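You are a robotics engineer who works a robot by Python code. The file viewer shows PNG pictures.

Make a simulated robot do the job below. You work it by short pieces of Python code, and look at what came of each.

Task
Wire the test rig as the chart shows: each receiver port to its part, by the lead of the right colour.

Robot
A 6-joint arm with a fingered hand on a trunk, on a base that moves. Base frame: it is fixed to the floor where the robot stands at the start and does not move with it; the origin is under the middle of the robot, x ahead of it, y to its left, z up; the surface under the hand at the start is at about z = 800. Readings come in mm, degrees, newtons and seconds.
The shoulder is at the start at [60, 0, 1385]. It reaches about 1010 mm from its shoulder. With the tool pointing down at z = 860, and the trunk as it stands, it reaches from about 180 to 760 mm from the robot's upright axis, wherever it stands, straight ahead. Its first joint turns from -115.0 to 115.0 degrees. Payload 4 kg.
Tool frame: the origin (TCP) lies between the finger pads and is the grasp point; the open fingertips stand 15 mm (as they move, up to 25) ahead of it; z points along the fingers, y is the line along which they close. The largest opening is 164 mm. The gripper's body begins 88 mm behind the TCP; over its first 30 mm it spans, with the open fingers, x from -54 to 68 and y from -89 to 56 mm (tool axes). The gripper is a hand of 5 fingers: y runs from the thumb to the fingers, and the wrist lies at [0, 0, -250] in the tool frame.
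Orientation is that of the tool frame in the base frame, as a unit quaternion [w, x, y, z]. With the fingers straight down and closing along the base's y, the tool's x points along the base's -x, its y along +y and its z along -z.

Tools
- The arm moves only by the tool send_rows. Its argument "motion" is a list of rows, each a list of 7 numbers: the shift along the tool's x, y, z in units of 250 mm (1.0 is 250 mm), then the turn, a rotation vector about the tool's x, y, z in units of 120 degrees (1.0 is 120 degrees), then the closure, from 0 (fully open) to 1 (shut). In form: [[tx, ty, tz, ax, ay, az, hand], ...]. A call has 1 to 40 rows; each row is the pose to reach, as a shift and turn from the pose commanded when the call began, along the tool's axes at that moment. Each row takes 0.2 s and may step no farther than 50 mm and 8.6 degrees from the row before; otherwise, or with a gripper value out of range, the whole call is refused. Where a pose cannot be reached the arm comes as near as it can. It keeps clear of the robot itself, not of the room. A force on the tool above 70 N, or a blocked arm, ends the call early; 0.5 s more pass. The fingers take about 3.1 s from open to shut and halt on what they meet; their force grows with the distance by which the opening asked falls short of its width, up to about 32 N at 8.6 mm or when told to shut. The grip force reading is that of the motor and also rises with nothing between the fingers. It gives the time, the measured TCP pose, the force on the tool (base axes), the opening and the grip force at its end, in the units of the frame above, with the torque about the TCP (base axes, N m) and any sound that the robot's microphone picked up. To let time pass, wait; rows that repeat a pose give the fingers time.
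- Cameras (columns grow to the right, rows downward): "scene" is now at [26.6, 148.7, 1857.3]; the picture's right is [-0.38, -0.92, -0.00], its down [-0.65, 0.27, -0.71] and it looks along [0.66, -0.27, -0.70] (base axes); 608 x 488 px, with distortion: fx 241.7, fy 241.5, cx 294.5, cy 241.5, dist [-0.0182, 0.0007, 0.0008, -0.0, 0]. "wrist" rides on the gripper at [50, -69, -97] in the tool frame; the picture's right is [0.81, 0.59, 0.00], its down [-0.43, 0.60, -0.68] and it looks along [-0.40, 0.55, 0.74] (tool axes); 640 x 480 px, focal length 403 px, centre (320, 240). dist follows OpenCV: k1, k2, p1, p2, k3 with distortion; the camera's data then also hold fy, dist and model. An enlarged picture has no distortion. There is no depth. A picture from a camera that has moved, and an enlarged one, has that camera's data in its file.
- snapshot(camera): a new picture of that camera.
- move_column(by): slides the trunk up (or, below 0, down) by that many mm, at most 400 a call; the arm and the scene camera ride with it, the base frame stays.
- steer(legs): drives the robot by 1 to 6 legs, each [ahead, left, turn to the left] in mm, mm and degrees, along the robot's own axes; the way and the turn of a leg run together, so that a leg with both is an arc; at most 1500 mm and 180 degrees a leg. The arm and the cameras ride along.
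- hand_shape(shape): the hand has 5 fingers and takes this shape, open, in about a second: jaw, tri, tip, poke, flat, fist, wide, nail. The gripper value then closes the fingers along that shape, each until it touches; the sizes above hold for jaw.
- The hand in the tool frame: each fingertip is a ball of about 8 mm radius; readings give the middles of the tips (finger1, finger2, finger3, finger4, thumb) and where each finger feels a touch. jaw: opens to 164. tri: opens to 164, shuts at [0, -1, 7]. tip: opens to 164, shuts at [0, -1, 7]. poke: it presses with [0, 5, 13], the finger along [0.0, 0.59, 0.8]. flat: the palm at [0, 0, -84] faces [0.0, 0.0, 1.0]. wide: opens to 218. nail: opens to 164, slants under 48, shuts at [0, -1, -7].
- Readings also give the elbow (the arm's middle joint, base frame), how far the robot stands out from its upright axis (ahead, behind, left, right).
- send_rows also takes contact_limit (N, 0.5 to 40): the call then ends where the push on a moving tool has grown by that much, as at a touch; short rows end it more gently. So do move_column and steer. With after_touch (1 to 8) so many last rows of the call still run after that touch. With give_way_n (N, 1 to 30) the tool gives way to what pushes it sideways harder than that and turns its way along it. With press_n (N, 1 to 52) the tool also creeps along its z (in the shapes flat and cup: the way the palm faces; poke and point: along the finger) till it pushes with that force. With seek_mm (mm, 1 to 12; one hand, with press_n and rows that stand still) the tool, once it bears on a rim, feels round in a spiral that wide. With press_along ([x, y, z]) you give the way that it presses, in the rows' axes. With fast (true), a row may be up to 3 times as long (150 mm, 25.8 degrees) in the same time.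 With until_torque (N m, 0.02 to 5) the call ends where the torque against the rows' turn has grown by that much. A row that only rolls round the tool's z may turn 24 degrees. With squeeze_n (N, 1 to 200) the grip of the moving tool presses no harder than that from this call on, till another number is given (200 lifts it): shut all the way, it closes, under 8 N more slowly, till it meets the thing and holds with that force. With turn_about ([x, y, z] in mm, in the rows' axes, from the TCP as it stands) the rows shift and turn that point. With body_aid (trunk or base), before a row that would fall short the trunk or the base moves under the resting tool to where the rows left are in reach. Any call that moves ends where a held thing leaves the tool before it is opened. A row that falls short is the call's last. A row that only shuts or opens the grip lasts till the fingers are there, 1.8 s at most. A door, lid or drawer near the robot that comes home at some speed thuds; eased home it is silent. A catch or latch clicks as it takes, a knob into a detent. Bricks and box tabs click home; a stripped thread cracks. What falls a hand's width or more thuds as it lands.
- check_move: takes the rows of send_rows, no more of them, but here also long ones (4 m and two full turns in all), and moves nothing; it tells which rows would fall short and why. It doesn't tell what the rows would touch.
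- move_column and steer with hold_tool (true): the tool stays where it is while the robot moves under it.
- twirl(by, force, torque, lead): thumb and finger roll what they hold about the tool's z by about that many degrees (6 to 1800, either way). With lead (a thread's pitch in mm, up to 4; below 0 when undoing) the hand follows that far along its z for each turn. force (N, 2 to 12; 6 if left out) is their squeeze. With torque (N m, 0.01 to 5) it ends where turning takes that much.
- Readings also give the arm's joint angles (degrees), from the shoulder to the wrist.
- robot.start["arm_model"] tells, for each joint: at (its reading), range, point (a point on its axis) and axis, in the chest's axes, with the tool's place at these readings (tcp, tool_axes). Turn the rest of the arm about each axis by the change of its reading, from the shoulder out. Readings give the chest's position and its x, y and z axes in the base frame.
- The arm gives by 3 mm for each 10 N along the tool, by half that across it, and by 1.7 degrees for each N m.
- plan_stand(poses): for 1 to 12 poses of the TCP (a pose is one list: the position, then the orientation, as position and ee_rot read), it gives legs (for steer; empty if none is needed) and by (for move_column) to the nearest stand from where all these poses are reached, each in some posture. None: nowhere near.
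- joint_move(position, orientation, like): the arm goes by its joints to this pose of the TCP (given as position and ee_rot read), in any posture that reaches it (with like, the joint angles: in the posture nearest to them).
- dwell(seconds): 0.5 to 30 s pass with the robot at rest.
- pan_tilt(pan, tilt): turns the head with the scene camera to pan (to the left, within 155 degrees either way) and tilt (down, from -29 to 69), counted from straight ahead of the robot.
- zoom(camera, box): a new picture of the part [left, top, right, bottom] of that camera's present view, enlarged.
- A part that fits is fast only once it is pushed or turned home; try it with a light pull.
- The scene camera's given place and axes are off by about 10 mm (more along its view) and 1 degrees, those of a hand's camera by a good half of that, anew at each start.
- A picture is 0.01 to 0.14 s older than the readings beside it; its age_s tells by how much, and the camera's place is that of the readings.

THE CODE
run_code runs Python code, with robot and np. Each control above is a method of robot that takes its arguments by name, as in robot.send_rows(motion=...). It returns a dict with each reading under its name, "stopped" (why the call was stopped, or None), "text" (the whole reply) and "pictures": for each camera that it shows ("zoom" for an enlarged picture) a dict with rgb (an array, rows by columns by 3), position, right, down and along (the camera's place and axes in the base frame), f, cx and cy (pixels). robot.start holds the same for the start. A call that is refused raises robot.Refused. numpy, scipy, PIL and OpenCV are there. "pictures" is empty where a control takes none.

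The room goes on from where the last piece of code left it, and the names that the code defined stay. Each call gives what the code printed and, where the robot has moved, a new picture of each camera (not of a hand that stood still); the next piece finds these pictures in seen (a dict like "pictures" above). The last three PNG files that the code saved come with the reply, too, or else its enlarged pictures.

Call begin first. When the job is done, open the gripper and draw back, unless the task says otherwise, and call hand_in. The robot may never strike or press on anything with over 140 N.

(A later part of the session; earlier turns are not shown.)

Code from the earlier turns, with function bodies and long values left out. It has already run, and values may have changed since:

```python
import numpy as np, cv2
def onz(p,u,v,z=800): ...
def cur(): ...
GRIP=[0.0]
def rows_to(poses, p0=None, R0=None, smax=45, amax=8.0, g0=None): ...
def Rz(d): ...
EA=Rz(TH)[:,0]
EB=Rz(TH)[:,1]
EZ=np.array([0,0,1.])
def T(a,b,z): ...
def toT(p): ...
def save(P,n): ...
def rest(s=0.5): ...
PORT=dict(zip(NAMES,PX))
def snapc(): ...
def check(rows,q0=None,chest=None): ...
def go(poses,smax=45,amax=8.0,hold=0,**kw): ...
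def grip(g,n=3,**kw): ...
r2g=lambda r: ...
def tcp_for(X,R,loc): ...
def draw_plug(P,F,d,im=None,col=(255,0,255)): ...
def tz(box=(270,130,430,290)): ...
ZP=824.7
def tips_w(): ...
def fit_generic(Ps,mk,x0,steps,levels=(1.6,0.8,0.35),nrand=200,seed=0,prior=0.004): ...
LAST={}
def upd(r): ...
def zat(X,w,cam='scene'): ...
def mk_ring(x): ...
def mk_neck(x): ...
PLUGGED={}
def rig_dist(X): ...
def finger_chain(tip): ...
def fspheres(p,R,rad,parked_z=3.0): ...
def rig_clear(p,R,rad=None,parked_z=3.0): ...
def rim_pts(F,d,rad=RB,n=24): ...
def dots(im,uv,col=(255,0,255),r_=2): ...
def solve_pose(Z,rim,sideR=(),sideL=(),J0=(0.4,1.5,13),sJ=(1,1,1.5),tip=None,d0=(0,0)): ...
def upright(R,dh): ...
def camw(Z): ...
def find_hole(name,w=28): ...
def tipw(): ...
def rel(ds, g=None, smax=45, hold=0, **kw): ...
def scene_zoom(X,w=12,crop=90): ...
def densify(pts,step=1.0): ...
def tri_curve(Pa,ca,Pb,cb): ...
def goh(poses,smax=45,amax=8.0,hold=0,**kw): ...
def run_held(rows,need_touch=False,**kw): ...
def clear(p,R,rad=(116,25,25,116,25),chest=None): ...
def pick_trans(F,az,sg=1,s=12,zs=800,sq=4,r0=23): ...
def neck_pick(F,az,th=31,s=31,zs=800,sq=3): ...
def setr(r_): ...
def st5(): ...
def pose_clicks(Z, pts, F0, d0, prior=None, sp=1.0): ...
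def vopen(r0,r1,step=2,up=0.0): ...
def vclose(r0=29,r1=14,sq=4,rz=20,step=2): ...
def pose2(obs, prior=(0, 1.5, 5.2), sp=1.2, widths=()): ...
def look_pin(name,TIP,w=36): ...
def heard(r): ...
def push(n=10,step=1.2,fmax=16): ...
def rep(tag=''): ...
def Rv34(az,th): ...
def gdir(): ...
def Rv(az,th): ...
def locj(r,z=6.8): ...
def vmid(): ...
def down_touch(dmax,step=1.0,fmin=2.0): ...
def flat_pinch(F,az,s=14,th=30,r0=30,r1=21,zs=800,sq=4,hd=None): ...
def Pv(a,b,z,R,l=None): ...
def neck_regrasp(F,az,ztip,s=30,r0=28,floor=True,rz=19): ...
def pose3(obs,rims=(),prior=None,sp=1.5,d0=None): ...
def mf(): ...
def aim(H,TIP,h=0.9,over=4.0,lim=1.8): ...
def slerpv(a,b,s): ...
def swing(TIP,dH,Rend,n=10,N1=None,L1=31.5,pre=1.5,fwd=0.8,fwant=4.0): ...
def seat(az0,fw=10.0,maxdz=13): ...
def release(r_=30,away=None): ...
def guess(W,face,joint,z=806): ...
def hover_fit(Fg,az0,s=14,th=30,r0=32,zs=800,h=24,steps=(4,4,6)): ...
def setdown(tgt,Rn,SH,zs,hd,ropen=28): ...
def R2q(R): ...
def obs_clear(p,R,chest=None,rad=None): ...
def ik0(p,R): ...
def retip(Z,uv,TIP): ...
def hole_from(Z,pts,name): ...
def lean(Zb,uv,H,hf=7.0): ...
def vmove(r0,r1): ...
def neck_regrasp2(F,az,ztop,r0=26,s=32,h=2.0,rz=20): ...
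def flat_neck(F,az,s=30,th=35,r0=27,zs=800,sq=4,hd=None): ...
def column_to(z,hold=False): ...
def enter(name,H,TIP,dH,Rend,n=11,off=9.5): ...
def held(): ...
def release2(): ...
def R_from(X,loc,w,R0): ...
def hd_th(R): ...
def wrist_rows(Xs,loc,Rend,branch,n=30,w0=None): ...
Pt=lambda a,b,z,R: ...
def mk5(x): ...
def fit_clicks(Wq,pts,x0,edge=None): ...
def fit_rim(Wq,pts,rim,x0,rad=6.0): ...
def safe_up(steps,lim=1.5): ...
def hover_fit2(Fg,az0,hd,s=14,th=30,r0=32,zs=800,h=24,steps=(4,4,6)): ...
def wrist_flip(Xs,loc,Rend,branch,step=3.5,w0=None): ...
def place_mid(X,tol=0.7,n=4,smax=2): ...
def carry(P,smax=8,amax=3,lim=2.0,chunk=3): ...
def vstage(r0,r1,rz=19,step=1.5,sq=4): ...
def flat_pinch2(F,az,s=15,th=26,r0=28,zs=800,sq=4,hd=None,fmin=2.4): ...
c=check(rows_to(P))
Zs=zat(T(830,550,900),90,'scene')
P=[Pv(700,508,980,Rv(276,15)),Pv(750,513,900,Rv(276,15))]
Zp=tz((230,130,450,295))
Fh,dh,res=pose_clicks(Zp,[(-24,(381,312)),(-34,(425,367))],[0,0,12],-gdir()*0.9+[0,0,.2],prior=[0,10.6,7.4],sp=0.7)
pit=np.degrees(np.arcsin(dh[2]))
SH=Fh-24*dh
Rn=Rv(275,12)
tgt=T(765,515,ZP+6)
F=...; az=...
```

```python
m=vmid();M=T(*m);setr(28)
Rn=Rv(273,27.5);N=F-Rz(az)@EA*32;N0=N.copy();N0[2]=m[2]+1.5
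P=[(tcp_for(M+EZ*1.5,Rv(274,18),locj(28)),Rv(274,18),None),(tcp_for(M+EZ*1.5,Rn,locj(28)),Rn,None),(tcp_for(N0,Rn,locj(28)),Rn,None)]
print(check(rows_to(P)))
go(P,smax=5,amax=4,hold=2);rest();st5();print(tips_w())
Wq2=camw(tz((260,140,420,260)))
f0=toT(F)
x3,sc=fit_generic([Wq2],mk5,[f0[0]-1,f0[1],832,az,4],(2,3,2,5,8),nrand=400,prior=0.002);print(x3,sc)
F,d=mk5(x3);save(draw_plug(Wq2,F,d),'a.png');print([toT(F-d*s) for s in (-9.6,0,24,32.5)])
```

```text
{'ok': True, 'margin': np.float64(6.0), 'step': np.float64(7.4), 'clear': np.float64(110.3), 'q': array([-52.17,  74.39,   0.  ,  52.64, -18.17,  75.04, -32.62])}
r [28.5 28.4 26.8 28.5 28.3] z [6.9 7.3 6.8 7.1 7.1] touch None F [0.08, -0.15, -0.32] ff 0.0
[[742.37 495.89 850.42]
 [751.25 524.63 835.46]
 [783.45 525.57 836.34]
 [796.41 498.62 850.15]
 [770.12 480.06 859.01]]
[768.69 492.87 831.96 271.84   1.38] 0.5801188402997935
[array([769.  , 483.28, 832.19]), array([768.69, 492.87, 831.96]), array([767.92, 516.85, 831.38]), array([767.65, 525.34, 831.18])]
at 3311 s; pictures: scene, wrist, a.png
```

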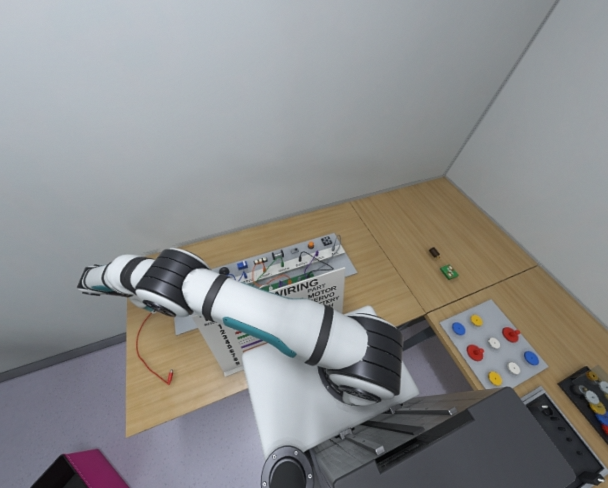

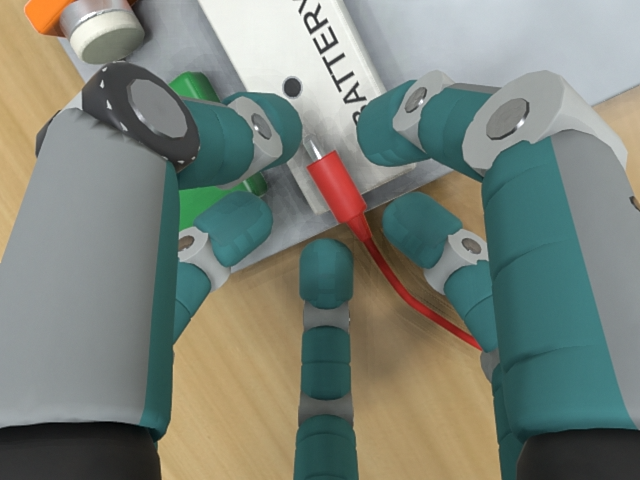

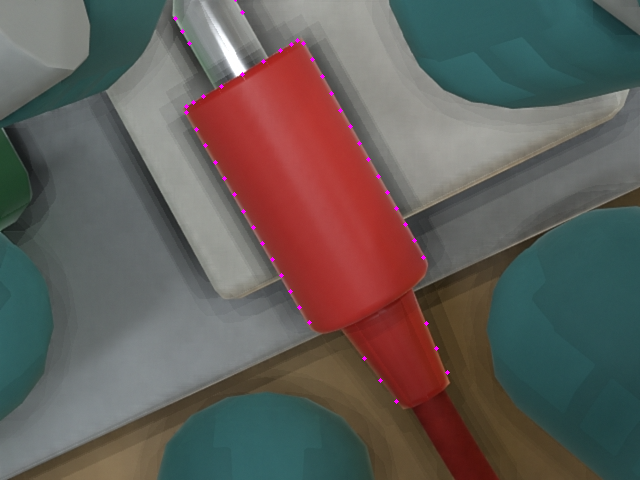

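```python
N=toT(F-d*32);print(N)
place_mid([N[0],N[1],832],n=2)
place_mid([N[0],N[1],827.0],tol=0.8,n=3);st5()
vstage(28,19)
save(tz((230,130,450,295)),'a.png')
```

```text
[767.66 524.84 831.19]
mid [766.78 524.45 831.3 ] want [767.66 524.84 832.  ] None
mid [768.31 524.91 827.  ] want [767.66 524.84 827.  ] None
r [28.5 28.4 26.8 28.5 28.3] z [6.9 7.3 6.8 7.1 7.1] touch None F [0.22, -0.08, -0.11] ff 0.0
None [769.85 524.1  831.24]
r [16.4 16.5 15.8 15.  17. ] z [5.1 4.7 5.  5.1 5. ] touch [None, [3.0, 11.0, 5.3], [-3.7, 11.2, 6.1], None, [-0.8, -16.6, 13.8]] F [-0.01, -0.28, 1.01] ff 1.5
at 3317 s; pictures: scene, wrist, a.png
```

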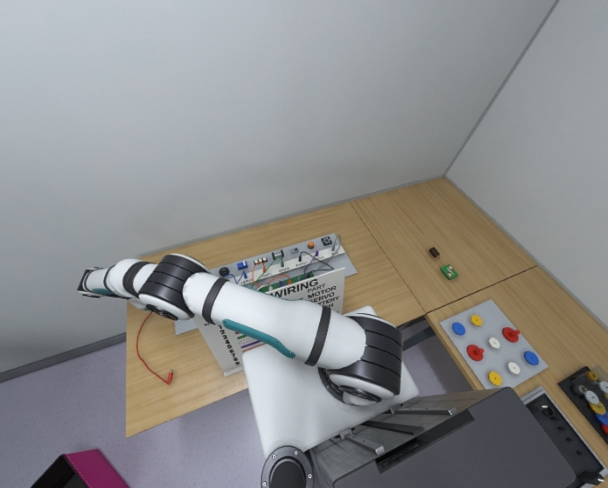

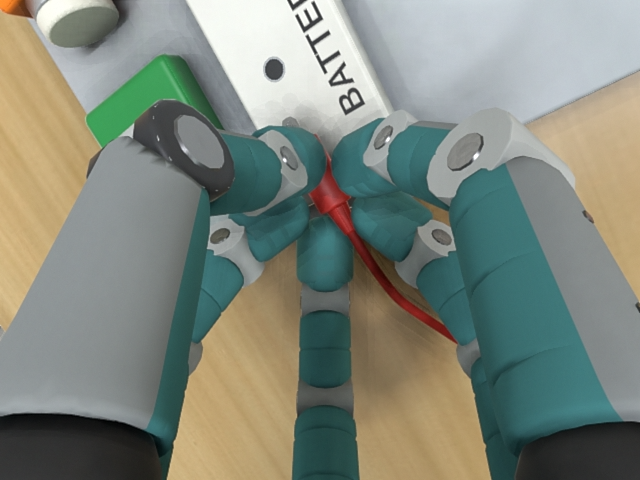

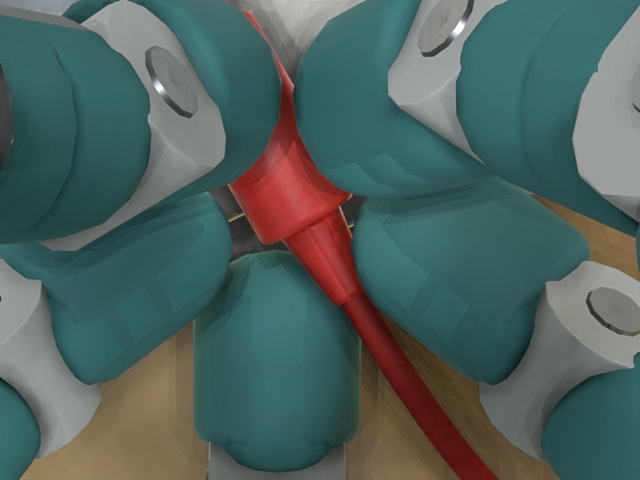

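```python
upd(robot.send_rows(motion=[[0,0,0,0,0,0,r2g(14.5)]]*4,squeeze_n=4));GRIP[0]=r2g(14.5);setr(14);st5()
rel([EZ*3,EZ*8],smax=3,hold=2);st5()
grip(1.0,n=4,squeeze_n=4);st5()
rel([EZ*8,EZ*22],smax=6,hold=2)
grip(1.0,n=5,squeeze_n=5.5);st5()
Za=tz((255,85,355,160)); Zb=tz((280,175,380,250));save(Za,'a.png');save(Zb,'b.png')
```

```text
r [13.  15.4 15.  11.9 15.1] z [3.3 4.8 5.1 4.4 4.6] touch [None, [3.0, 9.7, 5.0], [-4.1, 10.5, 5.4], None, [-0.5, -14.9, 13.6]] F [0.11, -0.38, 2.17] ff 4.0
r [13.  14.  15.  11.9 14.9] z [3.3 5.  5.1 4.4 4.9] touch [None, [3.9, 10.4, 4.7], [-3.6, 9.9, 5.2], None, None] F [-0.2, -0.03, 0.2] ff 3.6
r [13.  14.  15.  11.9 14.9] z [3.3 5.  5.1 4.4 4.9] touch [None, [3.8, 10.3, 5.2], [-3.8, 9.1, 4.3], None, None] F [0.14, -0.13, 0.03] ff 3.9
r [12.2 13.3 13.2 11.9 13.3] z [3.3 5.1 5.3 3.3 3.7] touch [None, [6.2, 7.5, 5.7], [-5.3, 7.1, 6.2], None, None] F [0.02, -0.14, 0.0] ff 5.7
at 3323 s; pictures: scene, wrist, a.png, b.png
```

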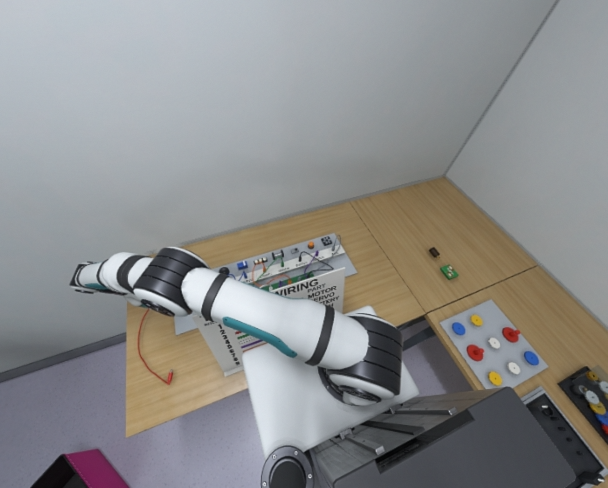

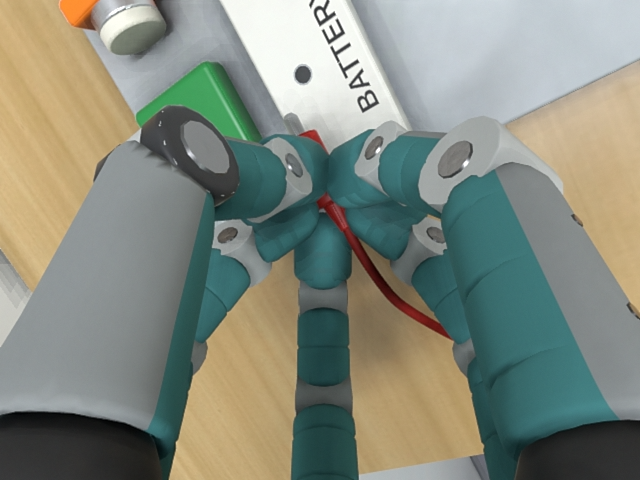

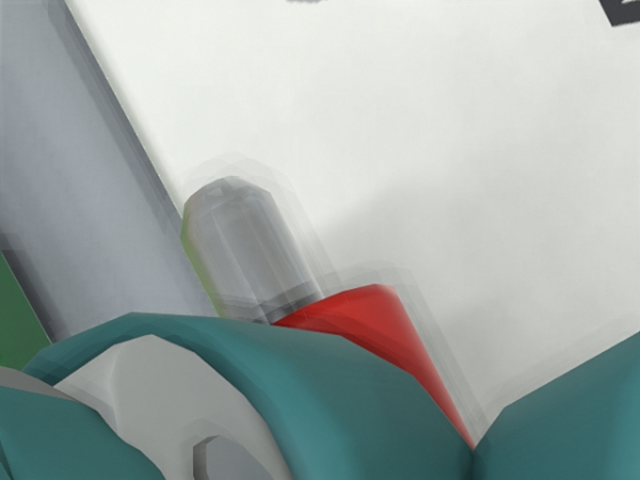

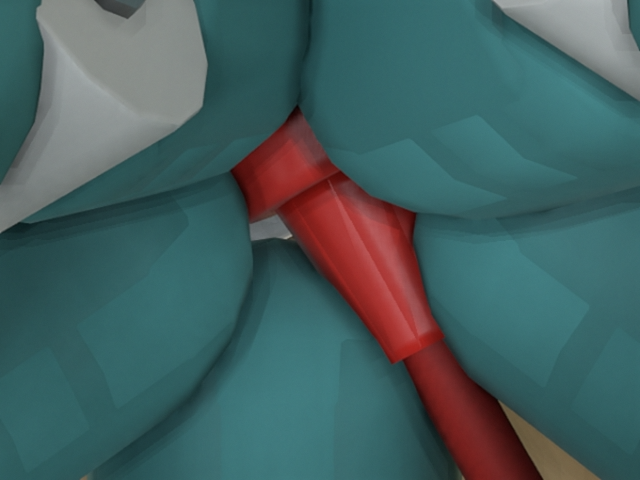

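```python
grip(1.0,n=2,squeeze_n=5)
F,d=pose3([(Za,6.9,(229,224)),(Zb,-34,(417,348))],prior=[0.3,7.3,5.8]);TIP=F+6.9*d;dH=d
LJ=locj(9,5.5);setr(14)
P=[Pv(760,515,930,Rv(275,5)),Pv(715,430,985,Rv(280,-4)),Pv(690,320,985,Rv(285,-10)),Pv(681,245,965,Rv(287,-12))]
c=check(rows_to(P));print(c)
goh(P,smax=12,amax=4,hold=2);rest();st5();W1=snapc()
Zs=zat(PORT['3']+EZ*40,50,'scene');save(Zs,'a.png')
```

```text
F [  0.74 -15.82  22.85] d [ 0.02 -0.8   0.6 ] tilt 53.4 tip [  0.9  -21.36  26.96] J [-0.06 11.48  2.59] res 0.13
{'ok': True, 'margin': np.float64(14.2), 'step': np.float64(12.1), 'clear': np.float64(71.3), 'q': array([ -17.21,   19.34,    0.  ,  132.32,   24.5 ,   30.47, -111.22])}
r [12.2 13.3 13.2 11.9 13.3] z [3.3 5.1 5.3 3.3 3.7] touch [None, [4.6, 7.8, 5.6], [-5.3, 6.3, 5.1], None, None] F [0.18, -0.18, -0.16] ff 5.0
at 3332 s; pictures: scene, wrist, a.png
```

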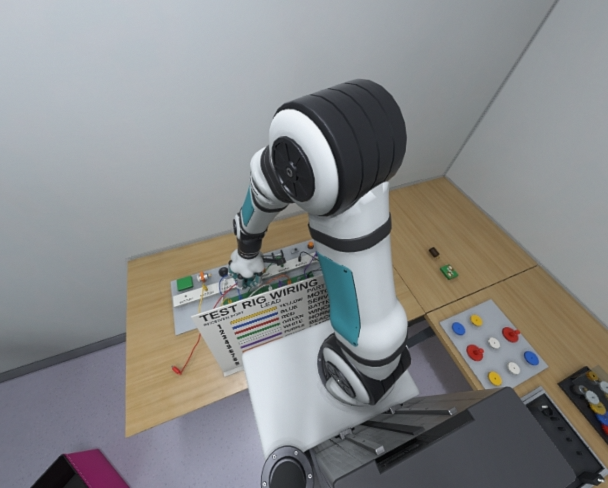

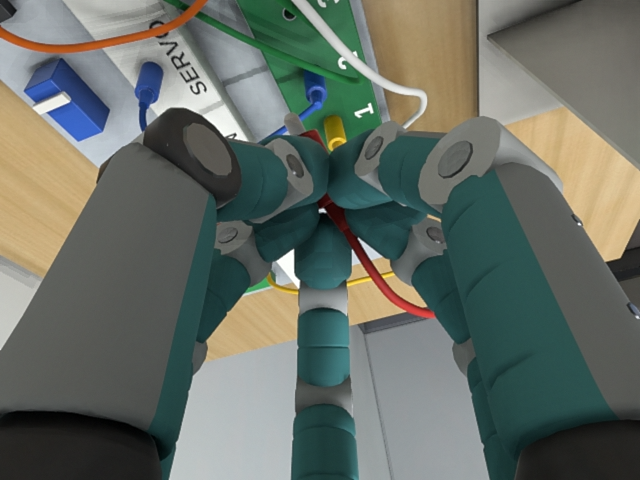

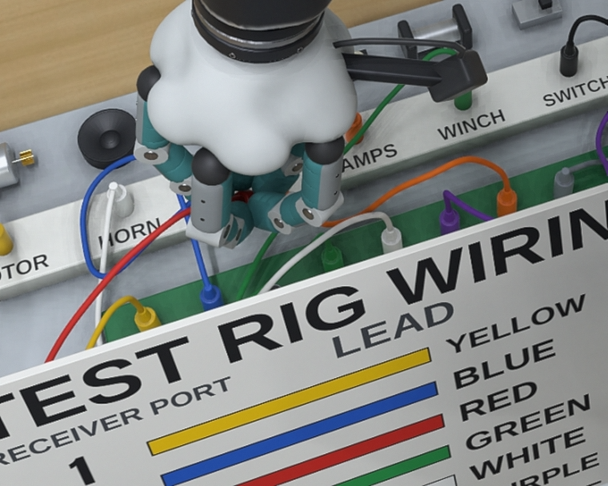

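```python
rel([-EB*35],smax=8,hold=2);rest();W1=snapc();save(W1,'a.png')
rel([EA*35],smax=8,hold=2);rest();W2=snapc()
```

```text
at 3336 s; pictures: scene, wrist, a.png
```

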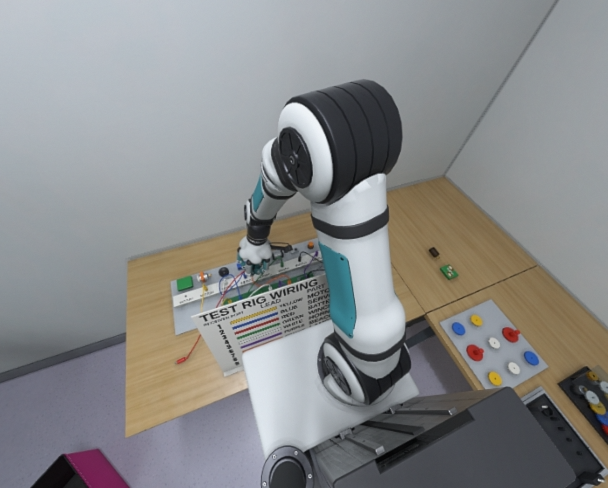

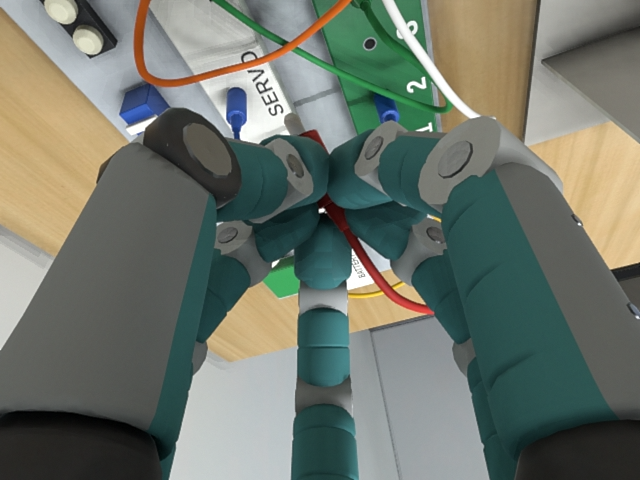

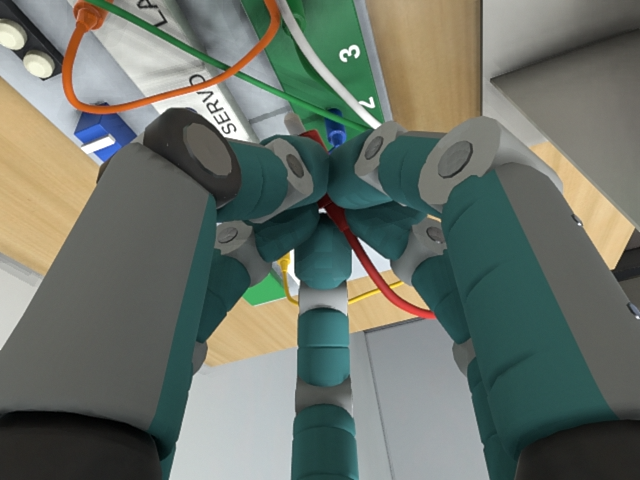

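```python
print('green');tri_curve(W2,[(255,30),(300,53),(345,75),(385,93),(420,106)],W1,[(100,2),(150,27),(200,55),(250,80),(300,102),(350,125),(368,130)])
print('white');tri_curve(W2,[(390,8),(405,35),(425,62),(450,95)],W1,[(281,0),(292,25),(310,55),(335,85),(360,110),(378,126)])
print('orange');tri_curve(W2,[(200,79),(250,65),(290,47),(325,20)],W1,[(68,60),(72,100),(105,109),(150,100),(200,86),(240,65),(270,35),(274,15)])
print(toT(PORT['3']),toT(PORT['4']))
```

```text
green
(255, 30) [742.64 208.77 821.6 ] 0.14
(300, 53) [722.7  223.68 834.29] 0.05
(345, 75) [702.78 244.97 836.3 ] 0.06
(385, 93) [684.06 254.41 852.45] 0.13
(420, 106) [667.8  262.45 863.31] 0.04
white
(390, 8) [678.26 187.85 895.88] 0.02
(405, 35) [674.8  198.86 897.93] 0.16
(425, 62) [669.12 211.6  900.7 ] 0.06
(450, 95) [660.03 232.58 899.56] 0.12
orange
(200, 79) [809.13 252.72 760.61] 0.03
(250, 65) [762.53 242.5  787.94] 1.04
(290, 47) [717.17 181.97 906.11] 0.68
(325, 20) [700.1  143.36 979.37] 0.0
[684.29 237.84 824.69] [684.52 199.82 824.69]
at 3336 s; pictures: none, as the robot has not moved
```

```python
Rn=Rv(285,-15)
carry([(tcp_for(T(688,232,925),Rn,TIP),Rn,None)],smax=8)
carry([(tcp_for(T(687,232,870),Rn,TIP),Rn,None),(tcp_for(T(685,234,845),Rn,TIP),Rn,None)],smax=4,lim=1.8,chunk=2)
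rest();st5()
Zs=zat(PORT['3']+EZ*40,50,'scene');save(Zs,'a.png')
```

```text
{'ok': True, 'margin': np.float64(15.5), 'step': np.float64(1.5), 'clear': np.float64(75.1), 'q': array([ -16.66,   22.25,    0.  ,  131.53,   31.8 ,   29.5 , -116.61])}
done [685. 244. 957.] (-75, -15, 15) True
{'ok': True, 'margin': np.float64(15.4), 'step': np.float64(1.0), 'clear': np.float64(75.2), 'q': array([ -17.06,   35.27,    0.  ,  129.25,   46.37,   21.01, -132.24])}
done [682. 249. 877.] (-75, -15, 15) True
r [12.2 13.3 13.2 11.9 13.3] z [3.3 5.1 5.3 3.3 3.7] touch [None, [4.7, 6.7, 5.2], [-4.7, 7.4, 5.8], None, None] F [-0.05, -0.14, 0.65] ff 5.2
at 3352 s; pictures: scene, wrist, a.png
```

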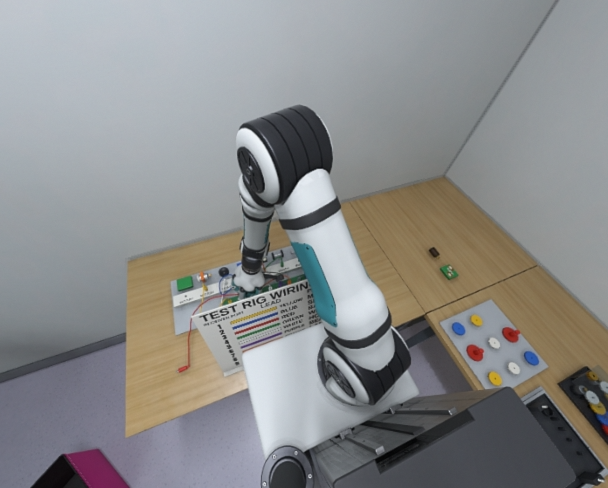

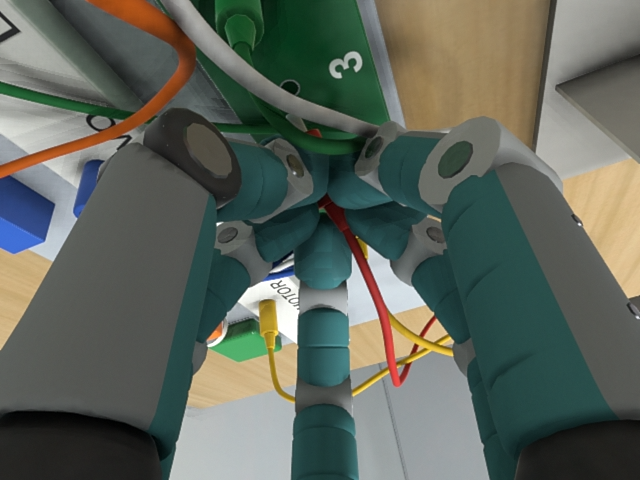

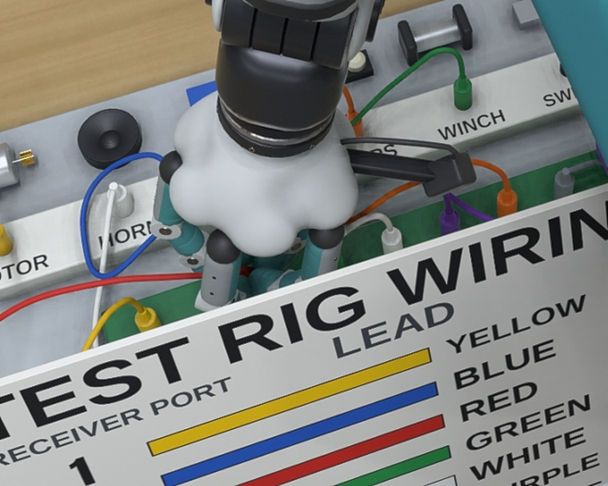

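```python
save(tz((200,40,420,205)),'a.png');Zb=tz((280,175,380,250));save(Zb,'b.png');print(toT(snapc()['position']))
```

```text
[659.89 149.93 955.83]
at 3356 s; pictures: a.png, b.png
```

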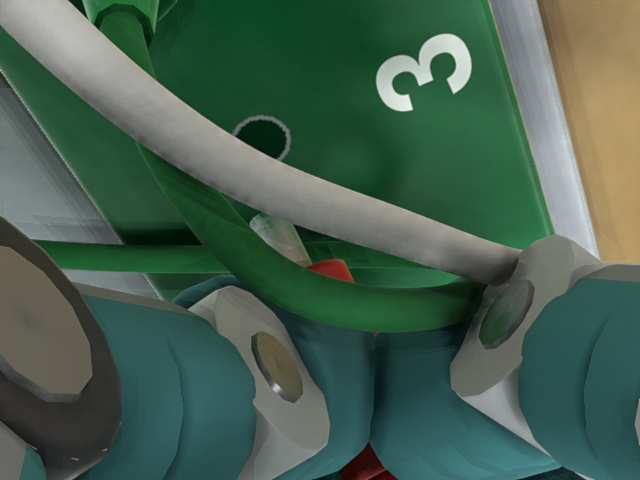

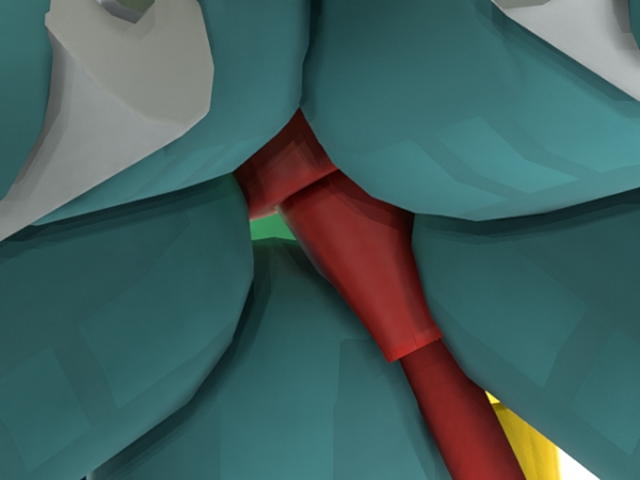

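```python
carry([(tcp_for(T(686,233,895),Rn,TIP),Rn,None)],smax=6,lim=1.8)
Rn=Rv(317,-15)
carry([(tcp_for(T(698,226,895),Rn,TIP),Rn,None)],smax=6,lim=1.8)
carry([(tcp_for(T(696,227,855),Rn,TIP),Rn,None),(tcp_for(T(685.5,235,843),Rn,TIP),Rn,None)],smax=4,lim=1.8,chunk=2)
rest();st5();save(tz((200,40,420,205)),'a.png')
```

```text
{'ok': True, 'margin': np.float64(15.8), 'step': np.float64(1.2), 'clear': np.float64(76.4), 'q': array([ -16.86,   26.92,    0.  ,  131.18,   36.49,   25.88, -121.69])}
done [683. 245. 926.] (-75, -15, 15) True
{'ok': True, 'margin': np.float64(16.4), 'step': np.float64(1.8), 'clear': np.float64(78.8), 'q': array([ -16.47,   30.12,    0.  ,  124.68,   22.95,   35.05, -140.5 ])}
done [690. 236. 928.] (-43, -15, 15) True
{'ok': True, 'margin': np.float64(22.5), 'step': np.float64(0.9), 'clear': np.float64(82.6), 'q': array([ -18.19,   37.47,    0.  ,  124.32,   28.54,   28.47, -145.19])}
done [676. 246. 872.] (-43, -15, 15) True
r [11.  13.3 13.2 11.9 13.3] z [2.9 5.1 5.3 3.3 3.7] touch [None, [5.2, 7.0, 5.1], [-5.4, 7.5, 5.1], None, None] F [0.14, 0.08, 0.66] ff 5.1
at 3373 s; pictures: scene, wrist, a.png
```

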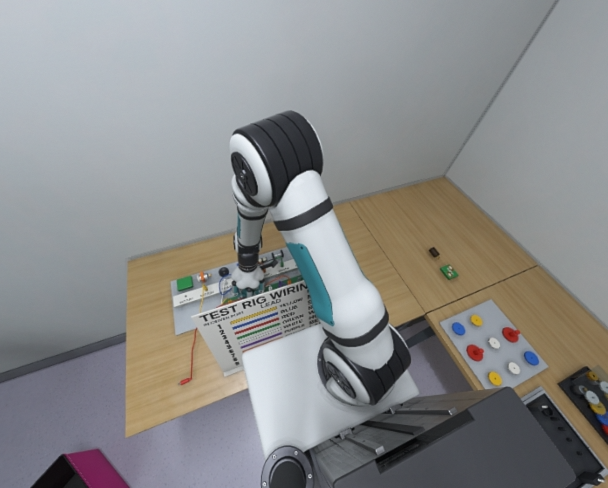

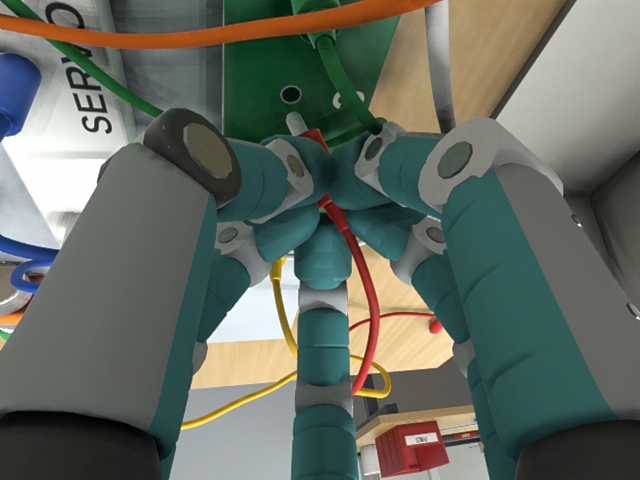

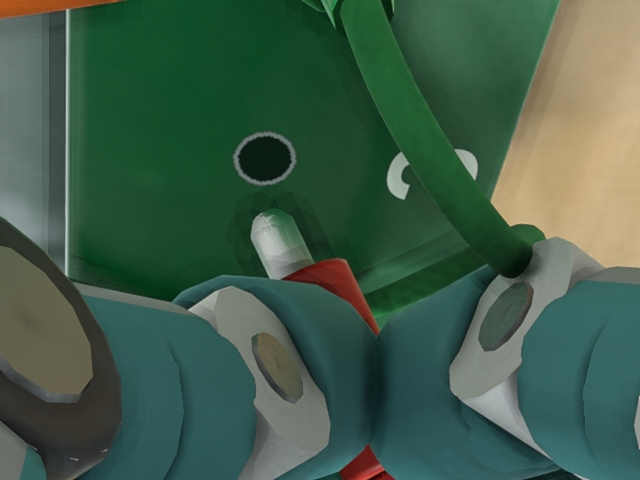

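```python
H,im=find_hole('3',w=20);p,R=cur();t=H+EZ*10-(p+R@TIP);print(toT(t));rel([t],smax=3,hold=2);rest();st5()
Za=tz((255,85,355,160)); Zb=tz((280,175,380,250));save(Za,'a.png');save(Zb,'b.png')
```

```text
hole 3 [-0.72 -0.29  3.24] 0.72
[-1.89  1.39 -6.05]
r [12.8 13.3 13.2 11.9 13.3] z [3.5 5.1 5.3 3.3 3.7] touch [None, [4.6, 7.2, 5.0], [-4.3, 7.0, 6.0], None, None] F [-0.23, -0.21, 0.57] ff 5.2
at 3378 s; pictures: scene, wrist, a.png, b.png
```

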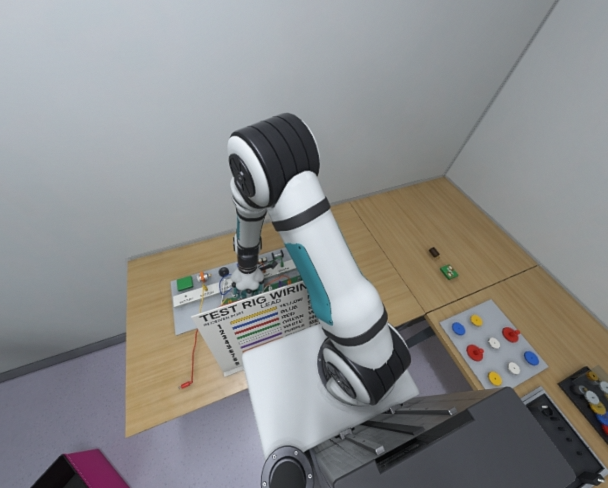

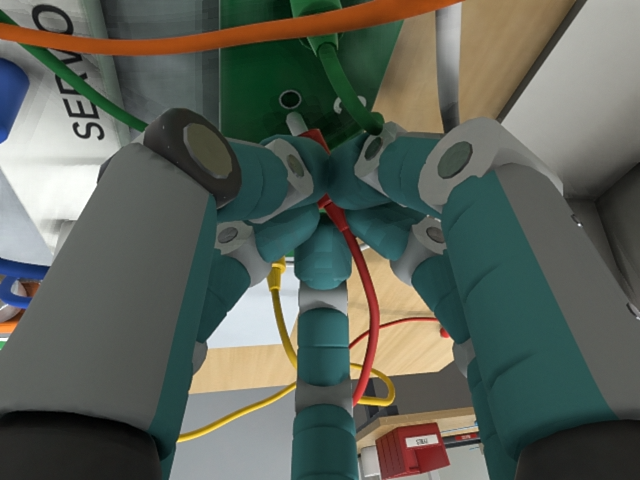

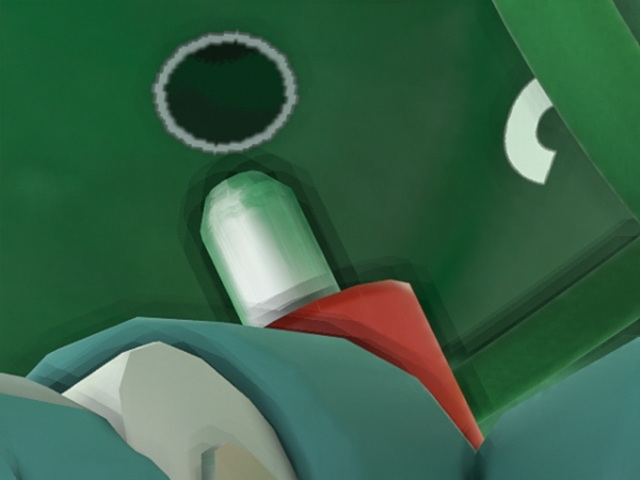

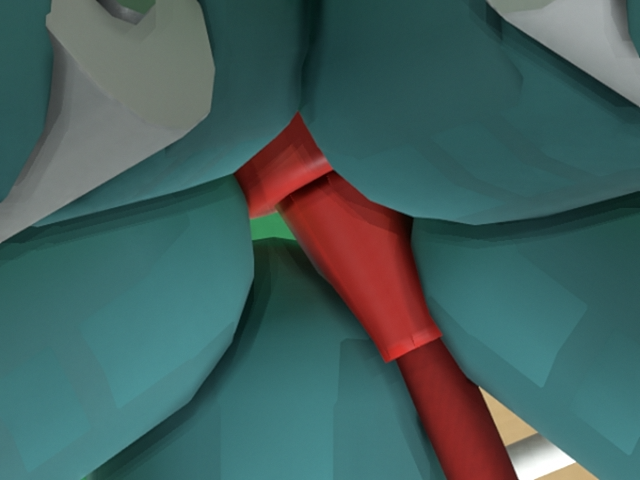

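```python
F,d=pose3([(Za,6.9,(249,219)),(Zb,-34,(412,348))],prior=[0.2,7.1,5.6]);TIP=F+6.9*d;dH=d
Z,W,H=look_pin('3',TIP)
Zh,Zb=enter('3',H,TIP,dH,Rv(317,-6),n=12,off=6)
```

```text
F [  1.22 -15.2   23.8 ] d [ 0.04 -0.77  0.63] tilt 50.7 tip [  1.49 -20.53  28.17] J [-0.13 11.08  2.28] res 0.06
hole [-0.75 -0.8 ] 0.71 tip px [319.36 313.28]
t [ 0.65 -0.83 -9.39] los 39.0
stop: stopped in row 3: the held thing left the tool; the commanded pose is 
along -1.6 [-0.58  0.02  2.64]
hole [-0.81  0.05] 0.49 tip px [319.36 313.28]
L0 35.8 N0 [0.07 7.15 5.5 ]
1 [-0.4  1.1  1. ] 0.9 [] 
2 [-2.   2.2  2.6] 1.3 [] 
3 [-3.1  3.4  3.8] 1.3 [] 
4 [-2.4  2.1  3.5] 1.5 [] 
5 [-2.3  2.9  3.7] 1.5 [] 
6 [-2.8  1.6  3.2] 1.8 [] 
7 [-2.2  2.2  3.6] 1.9 [] 
8 [-1.8  2.1  3.3] 2.1 [] 
9 [-2.4  2.2  4.4] 2.0 [] 
10 [-2.3  2.1  3.9] 2.0 [] 
11 [-1.4  2.4  3.7] 2.1 [] 
12 [-3.6  3.4  2.7] 2.5 [] 
r [10.9 13.3 13.2 11.5 11.6] z [3.  5.1 5.3 3.  4.2] touch [None, [6.0, 7.2, 3.7], [-5.7, 7.2, 6.3], None, None] F [-2.2, 4.4, 2.7] ff 4.6
at 3393 s; pictures: scene, wrist, a.png, b.png, c.png
```

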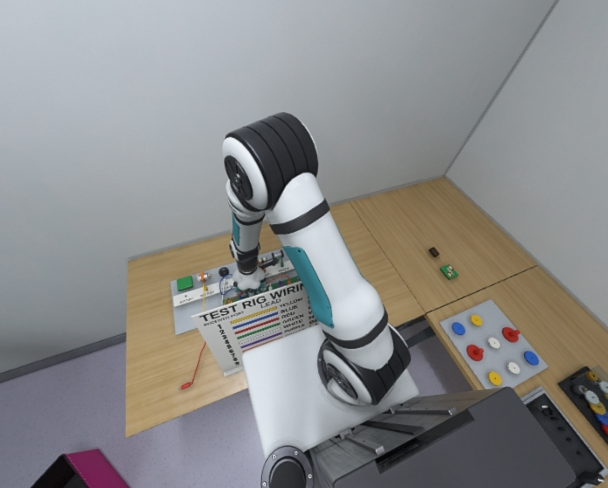

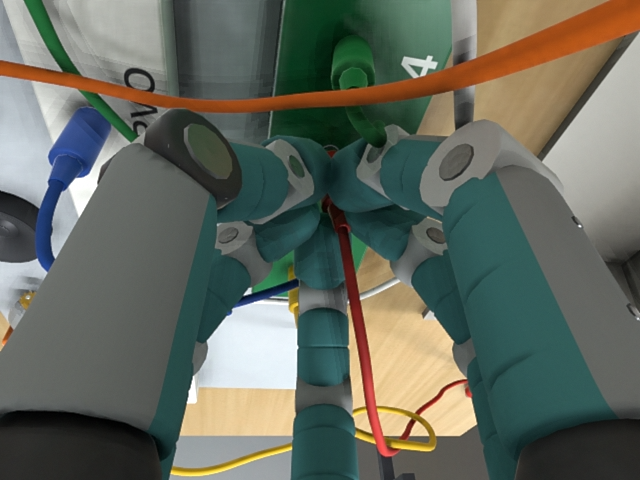

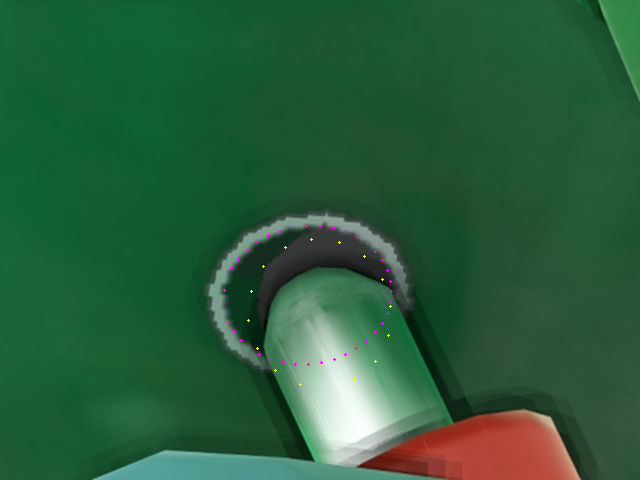

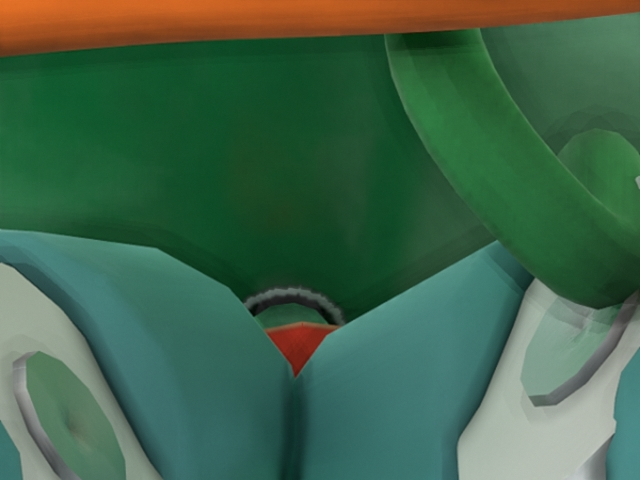

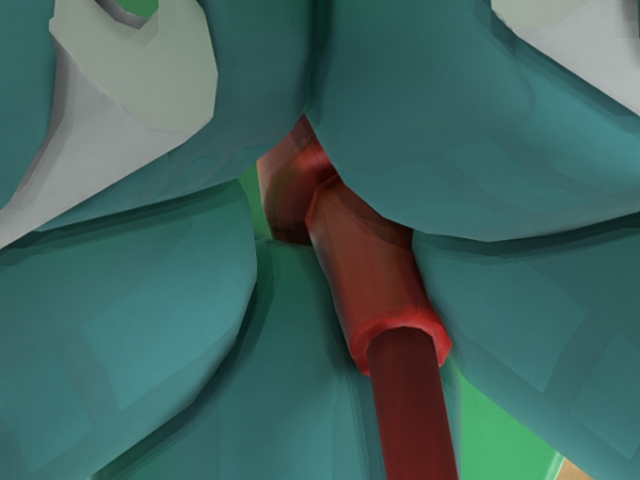

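```python
Hh=onz(camw(Zh),293,289+52,ZP);print(toT(Hh-H))
e=lean(Zb,(401,350),(Hh+H)/2)
rest();print(toT(mf()),LAST.get('torque'));p,R=cur();print(toT(p),tips_w())
Zs=zat(PORT['3']+EZ*30,40,'scene');save(Zs,'a.png')
```

```text
[0.51 2.03 0.01]
joint off [-0.66  1.39  0.  ] deg 2.1
[-2.38  2.11  3.24] [0.0, -0.01, -0.06]
[690.24 233.2  864.9 ] [[683.8  224.43 861.75]
 [676.57 233.63 860.91]
 [689.32 246.76 860.65]
 [699.75 239.5  861.58]
 [698.55 225.86 859.46]]
at 3396 s; pictures: scene, wrist, a.png
```

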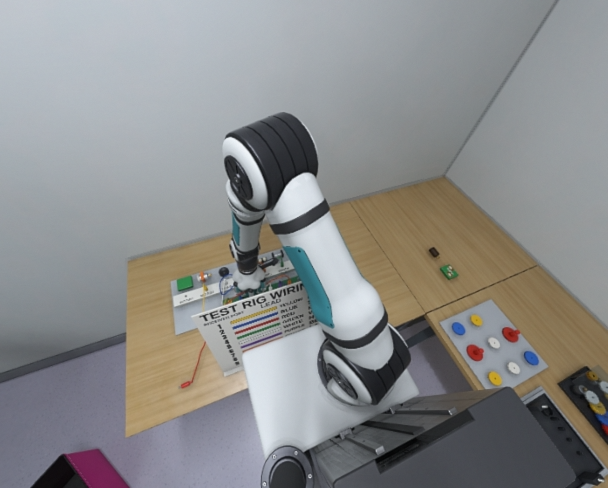

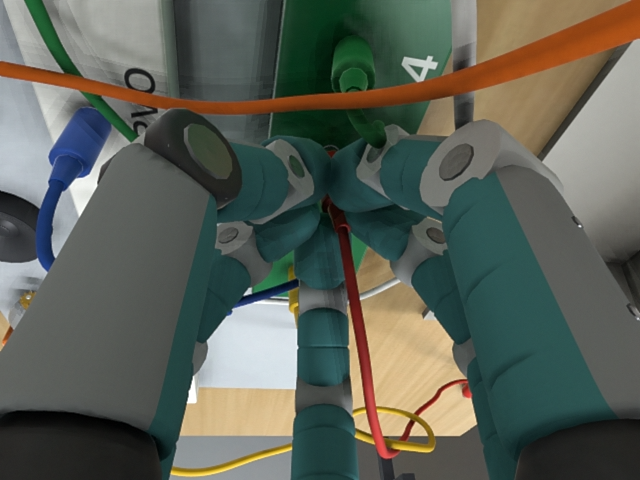

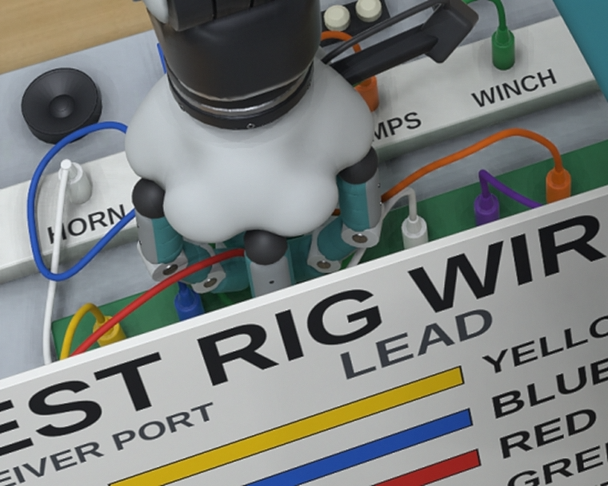

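```python
rel([-EZ*1.0],hold=1)
ok=seat(137,fw=10,maxdz=18);print(ok);st5()
save(tz((280,175,380,250)),'a.png')
```

```text
(0, 0) 4.3 [-2.1  3.8 10. ] False
(1.6, 137) 5.6 [-2.1  2.5  9.9] False
(1.6, 209) 7.1 [-2.5  4.   9.8] True
seated [-2.5  4.   9.8] [688.3  233.3  852.03]
True
r [11.6 13.  13.4 10.8 11.6] z [3.2 4.5 4.4 2.6 4.2] touch [None, [5.8, 5.9, 5.1], [-6.0, 6.8, 7.1], None, None] F [-0.9, 4.6, 9.8] ff 4.8
at 3403 s; pictures: scene, wrist, a.png
```

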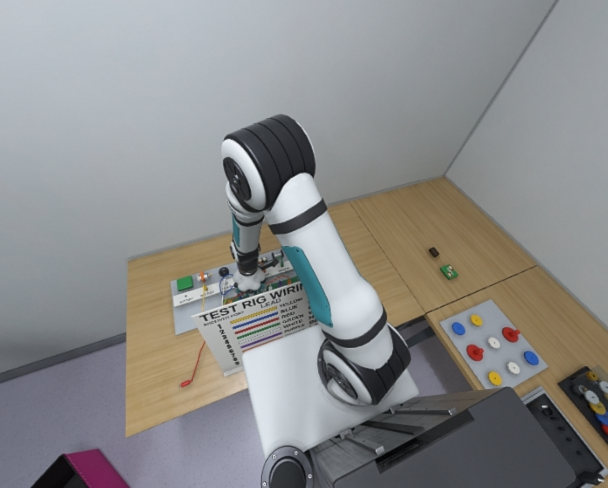

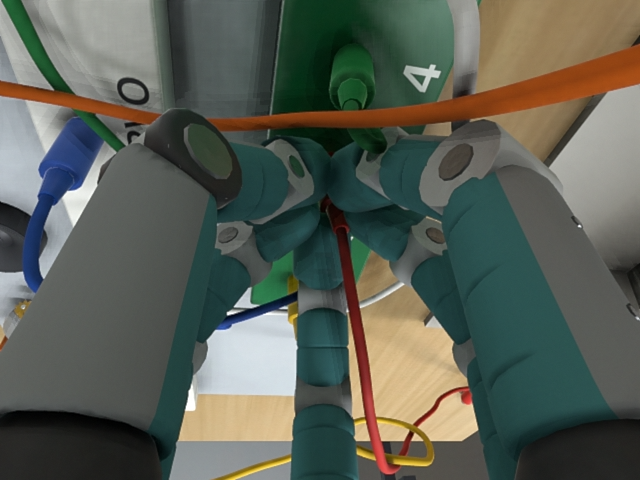

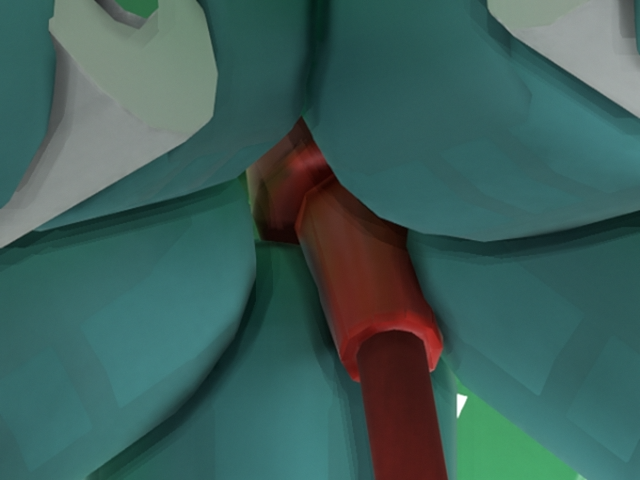

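```python
PLUGGED['3']='red'
rel([EZ*3+EB*1.5-EA*1],hold=1)
p,R=cur();w=R.T@(EB*3.5-EA*2.5)/250
upd(robot.send_rows(motion=[[*map(float,w*k),0,0,0,r2g(r_)] for k,r_ in ((0,14),(0.3,17),(1,19.5),(1,19.5))],squeeze_n=4));GRIP[0]=r2g(19.5);setr(19.5);st5()
safe_up([EZ*6,EZ*8,EZ*8,EZ*8,EZ*8,EZ*8],lim=1.3)
```

```text
r [22.3 18.5 19.2 20.5 18.6] z [7.2 7.7 7.6 7.3 6.1] touch None F [-0.4, 0.3, -0.1] ff 0.0
[683. 235. 864.] [-0.   0.1 -0.1] None
[685. 235. 872.] [-0.2  0.2  0.4] None
[684. 236. 879.] [0.  0.3 0.2] None
[685. 236. 887.] [-0.7 -0.3  0.4] None
[685. 236. 896.] [-0.   0.   0.1] None
[684. 237. 903.] [ 0.2 -0.  -0. ] None
at 3413 s; pictures: scene, wrist
```

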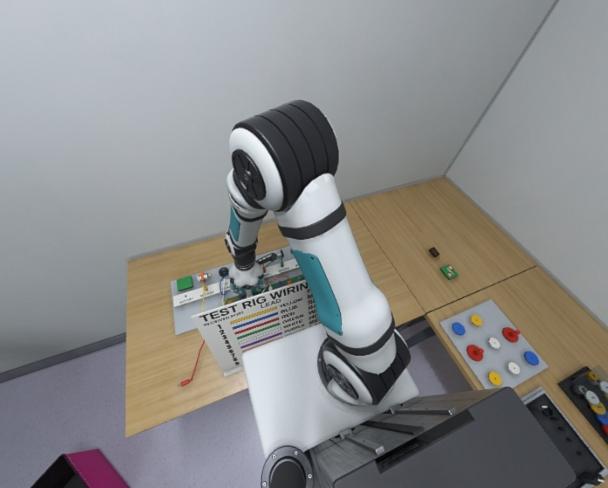

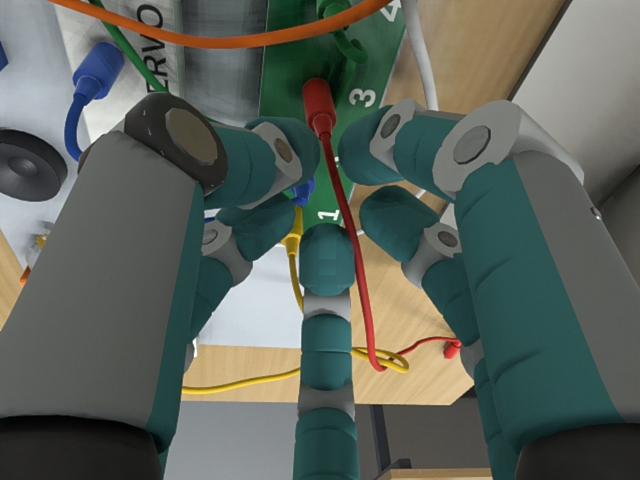

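```python
ok=safe_up([EZ*10,EZ*12,EZ*15,EZ*20,EZ*30],lim=1.2)
save(snapc(),'a.png')
if ok:
    setr(45)
    P=[(T(700,300,1030),Rv(290,-3),r2g(30)),(T(690,450,1040),Rv(230,5),r2g(45)),(T(590,545,990),Rv(180,12),None),(T(520,545,945),Rv(170,20),None)]
    c=check(rows_to(P));print(c);go(P,smax=30,hold=2);rest();W=snapc()
```

```text
[685. 236. 914.] [-0.2  0.1 -0.3] None
[685. 235. 927.] [-0.   0.1  0.3] None
[684. 236. 940.] [ 0.1 -0.1  0.2] None
[686. 237. 960.] [-0.1 -0.1 -0.1] None
[684. 235. 990.] [-0.   0.3 -0.2] None
{'ok': True, 'margin': np.float64(18.5), 'step': np.float64(11.3), 'clear': np.float64(55.4), 'q': array([-59.55,  39.5 ,   0.  , 103.21,  25.78,  47.43,  50.28])}
at 3424 s; pictures: scene, wrist, a.png
```

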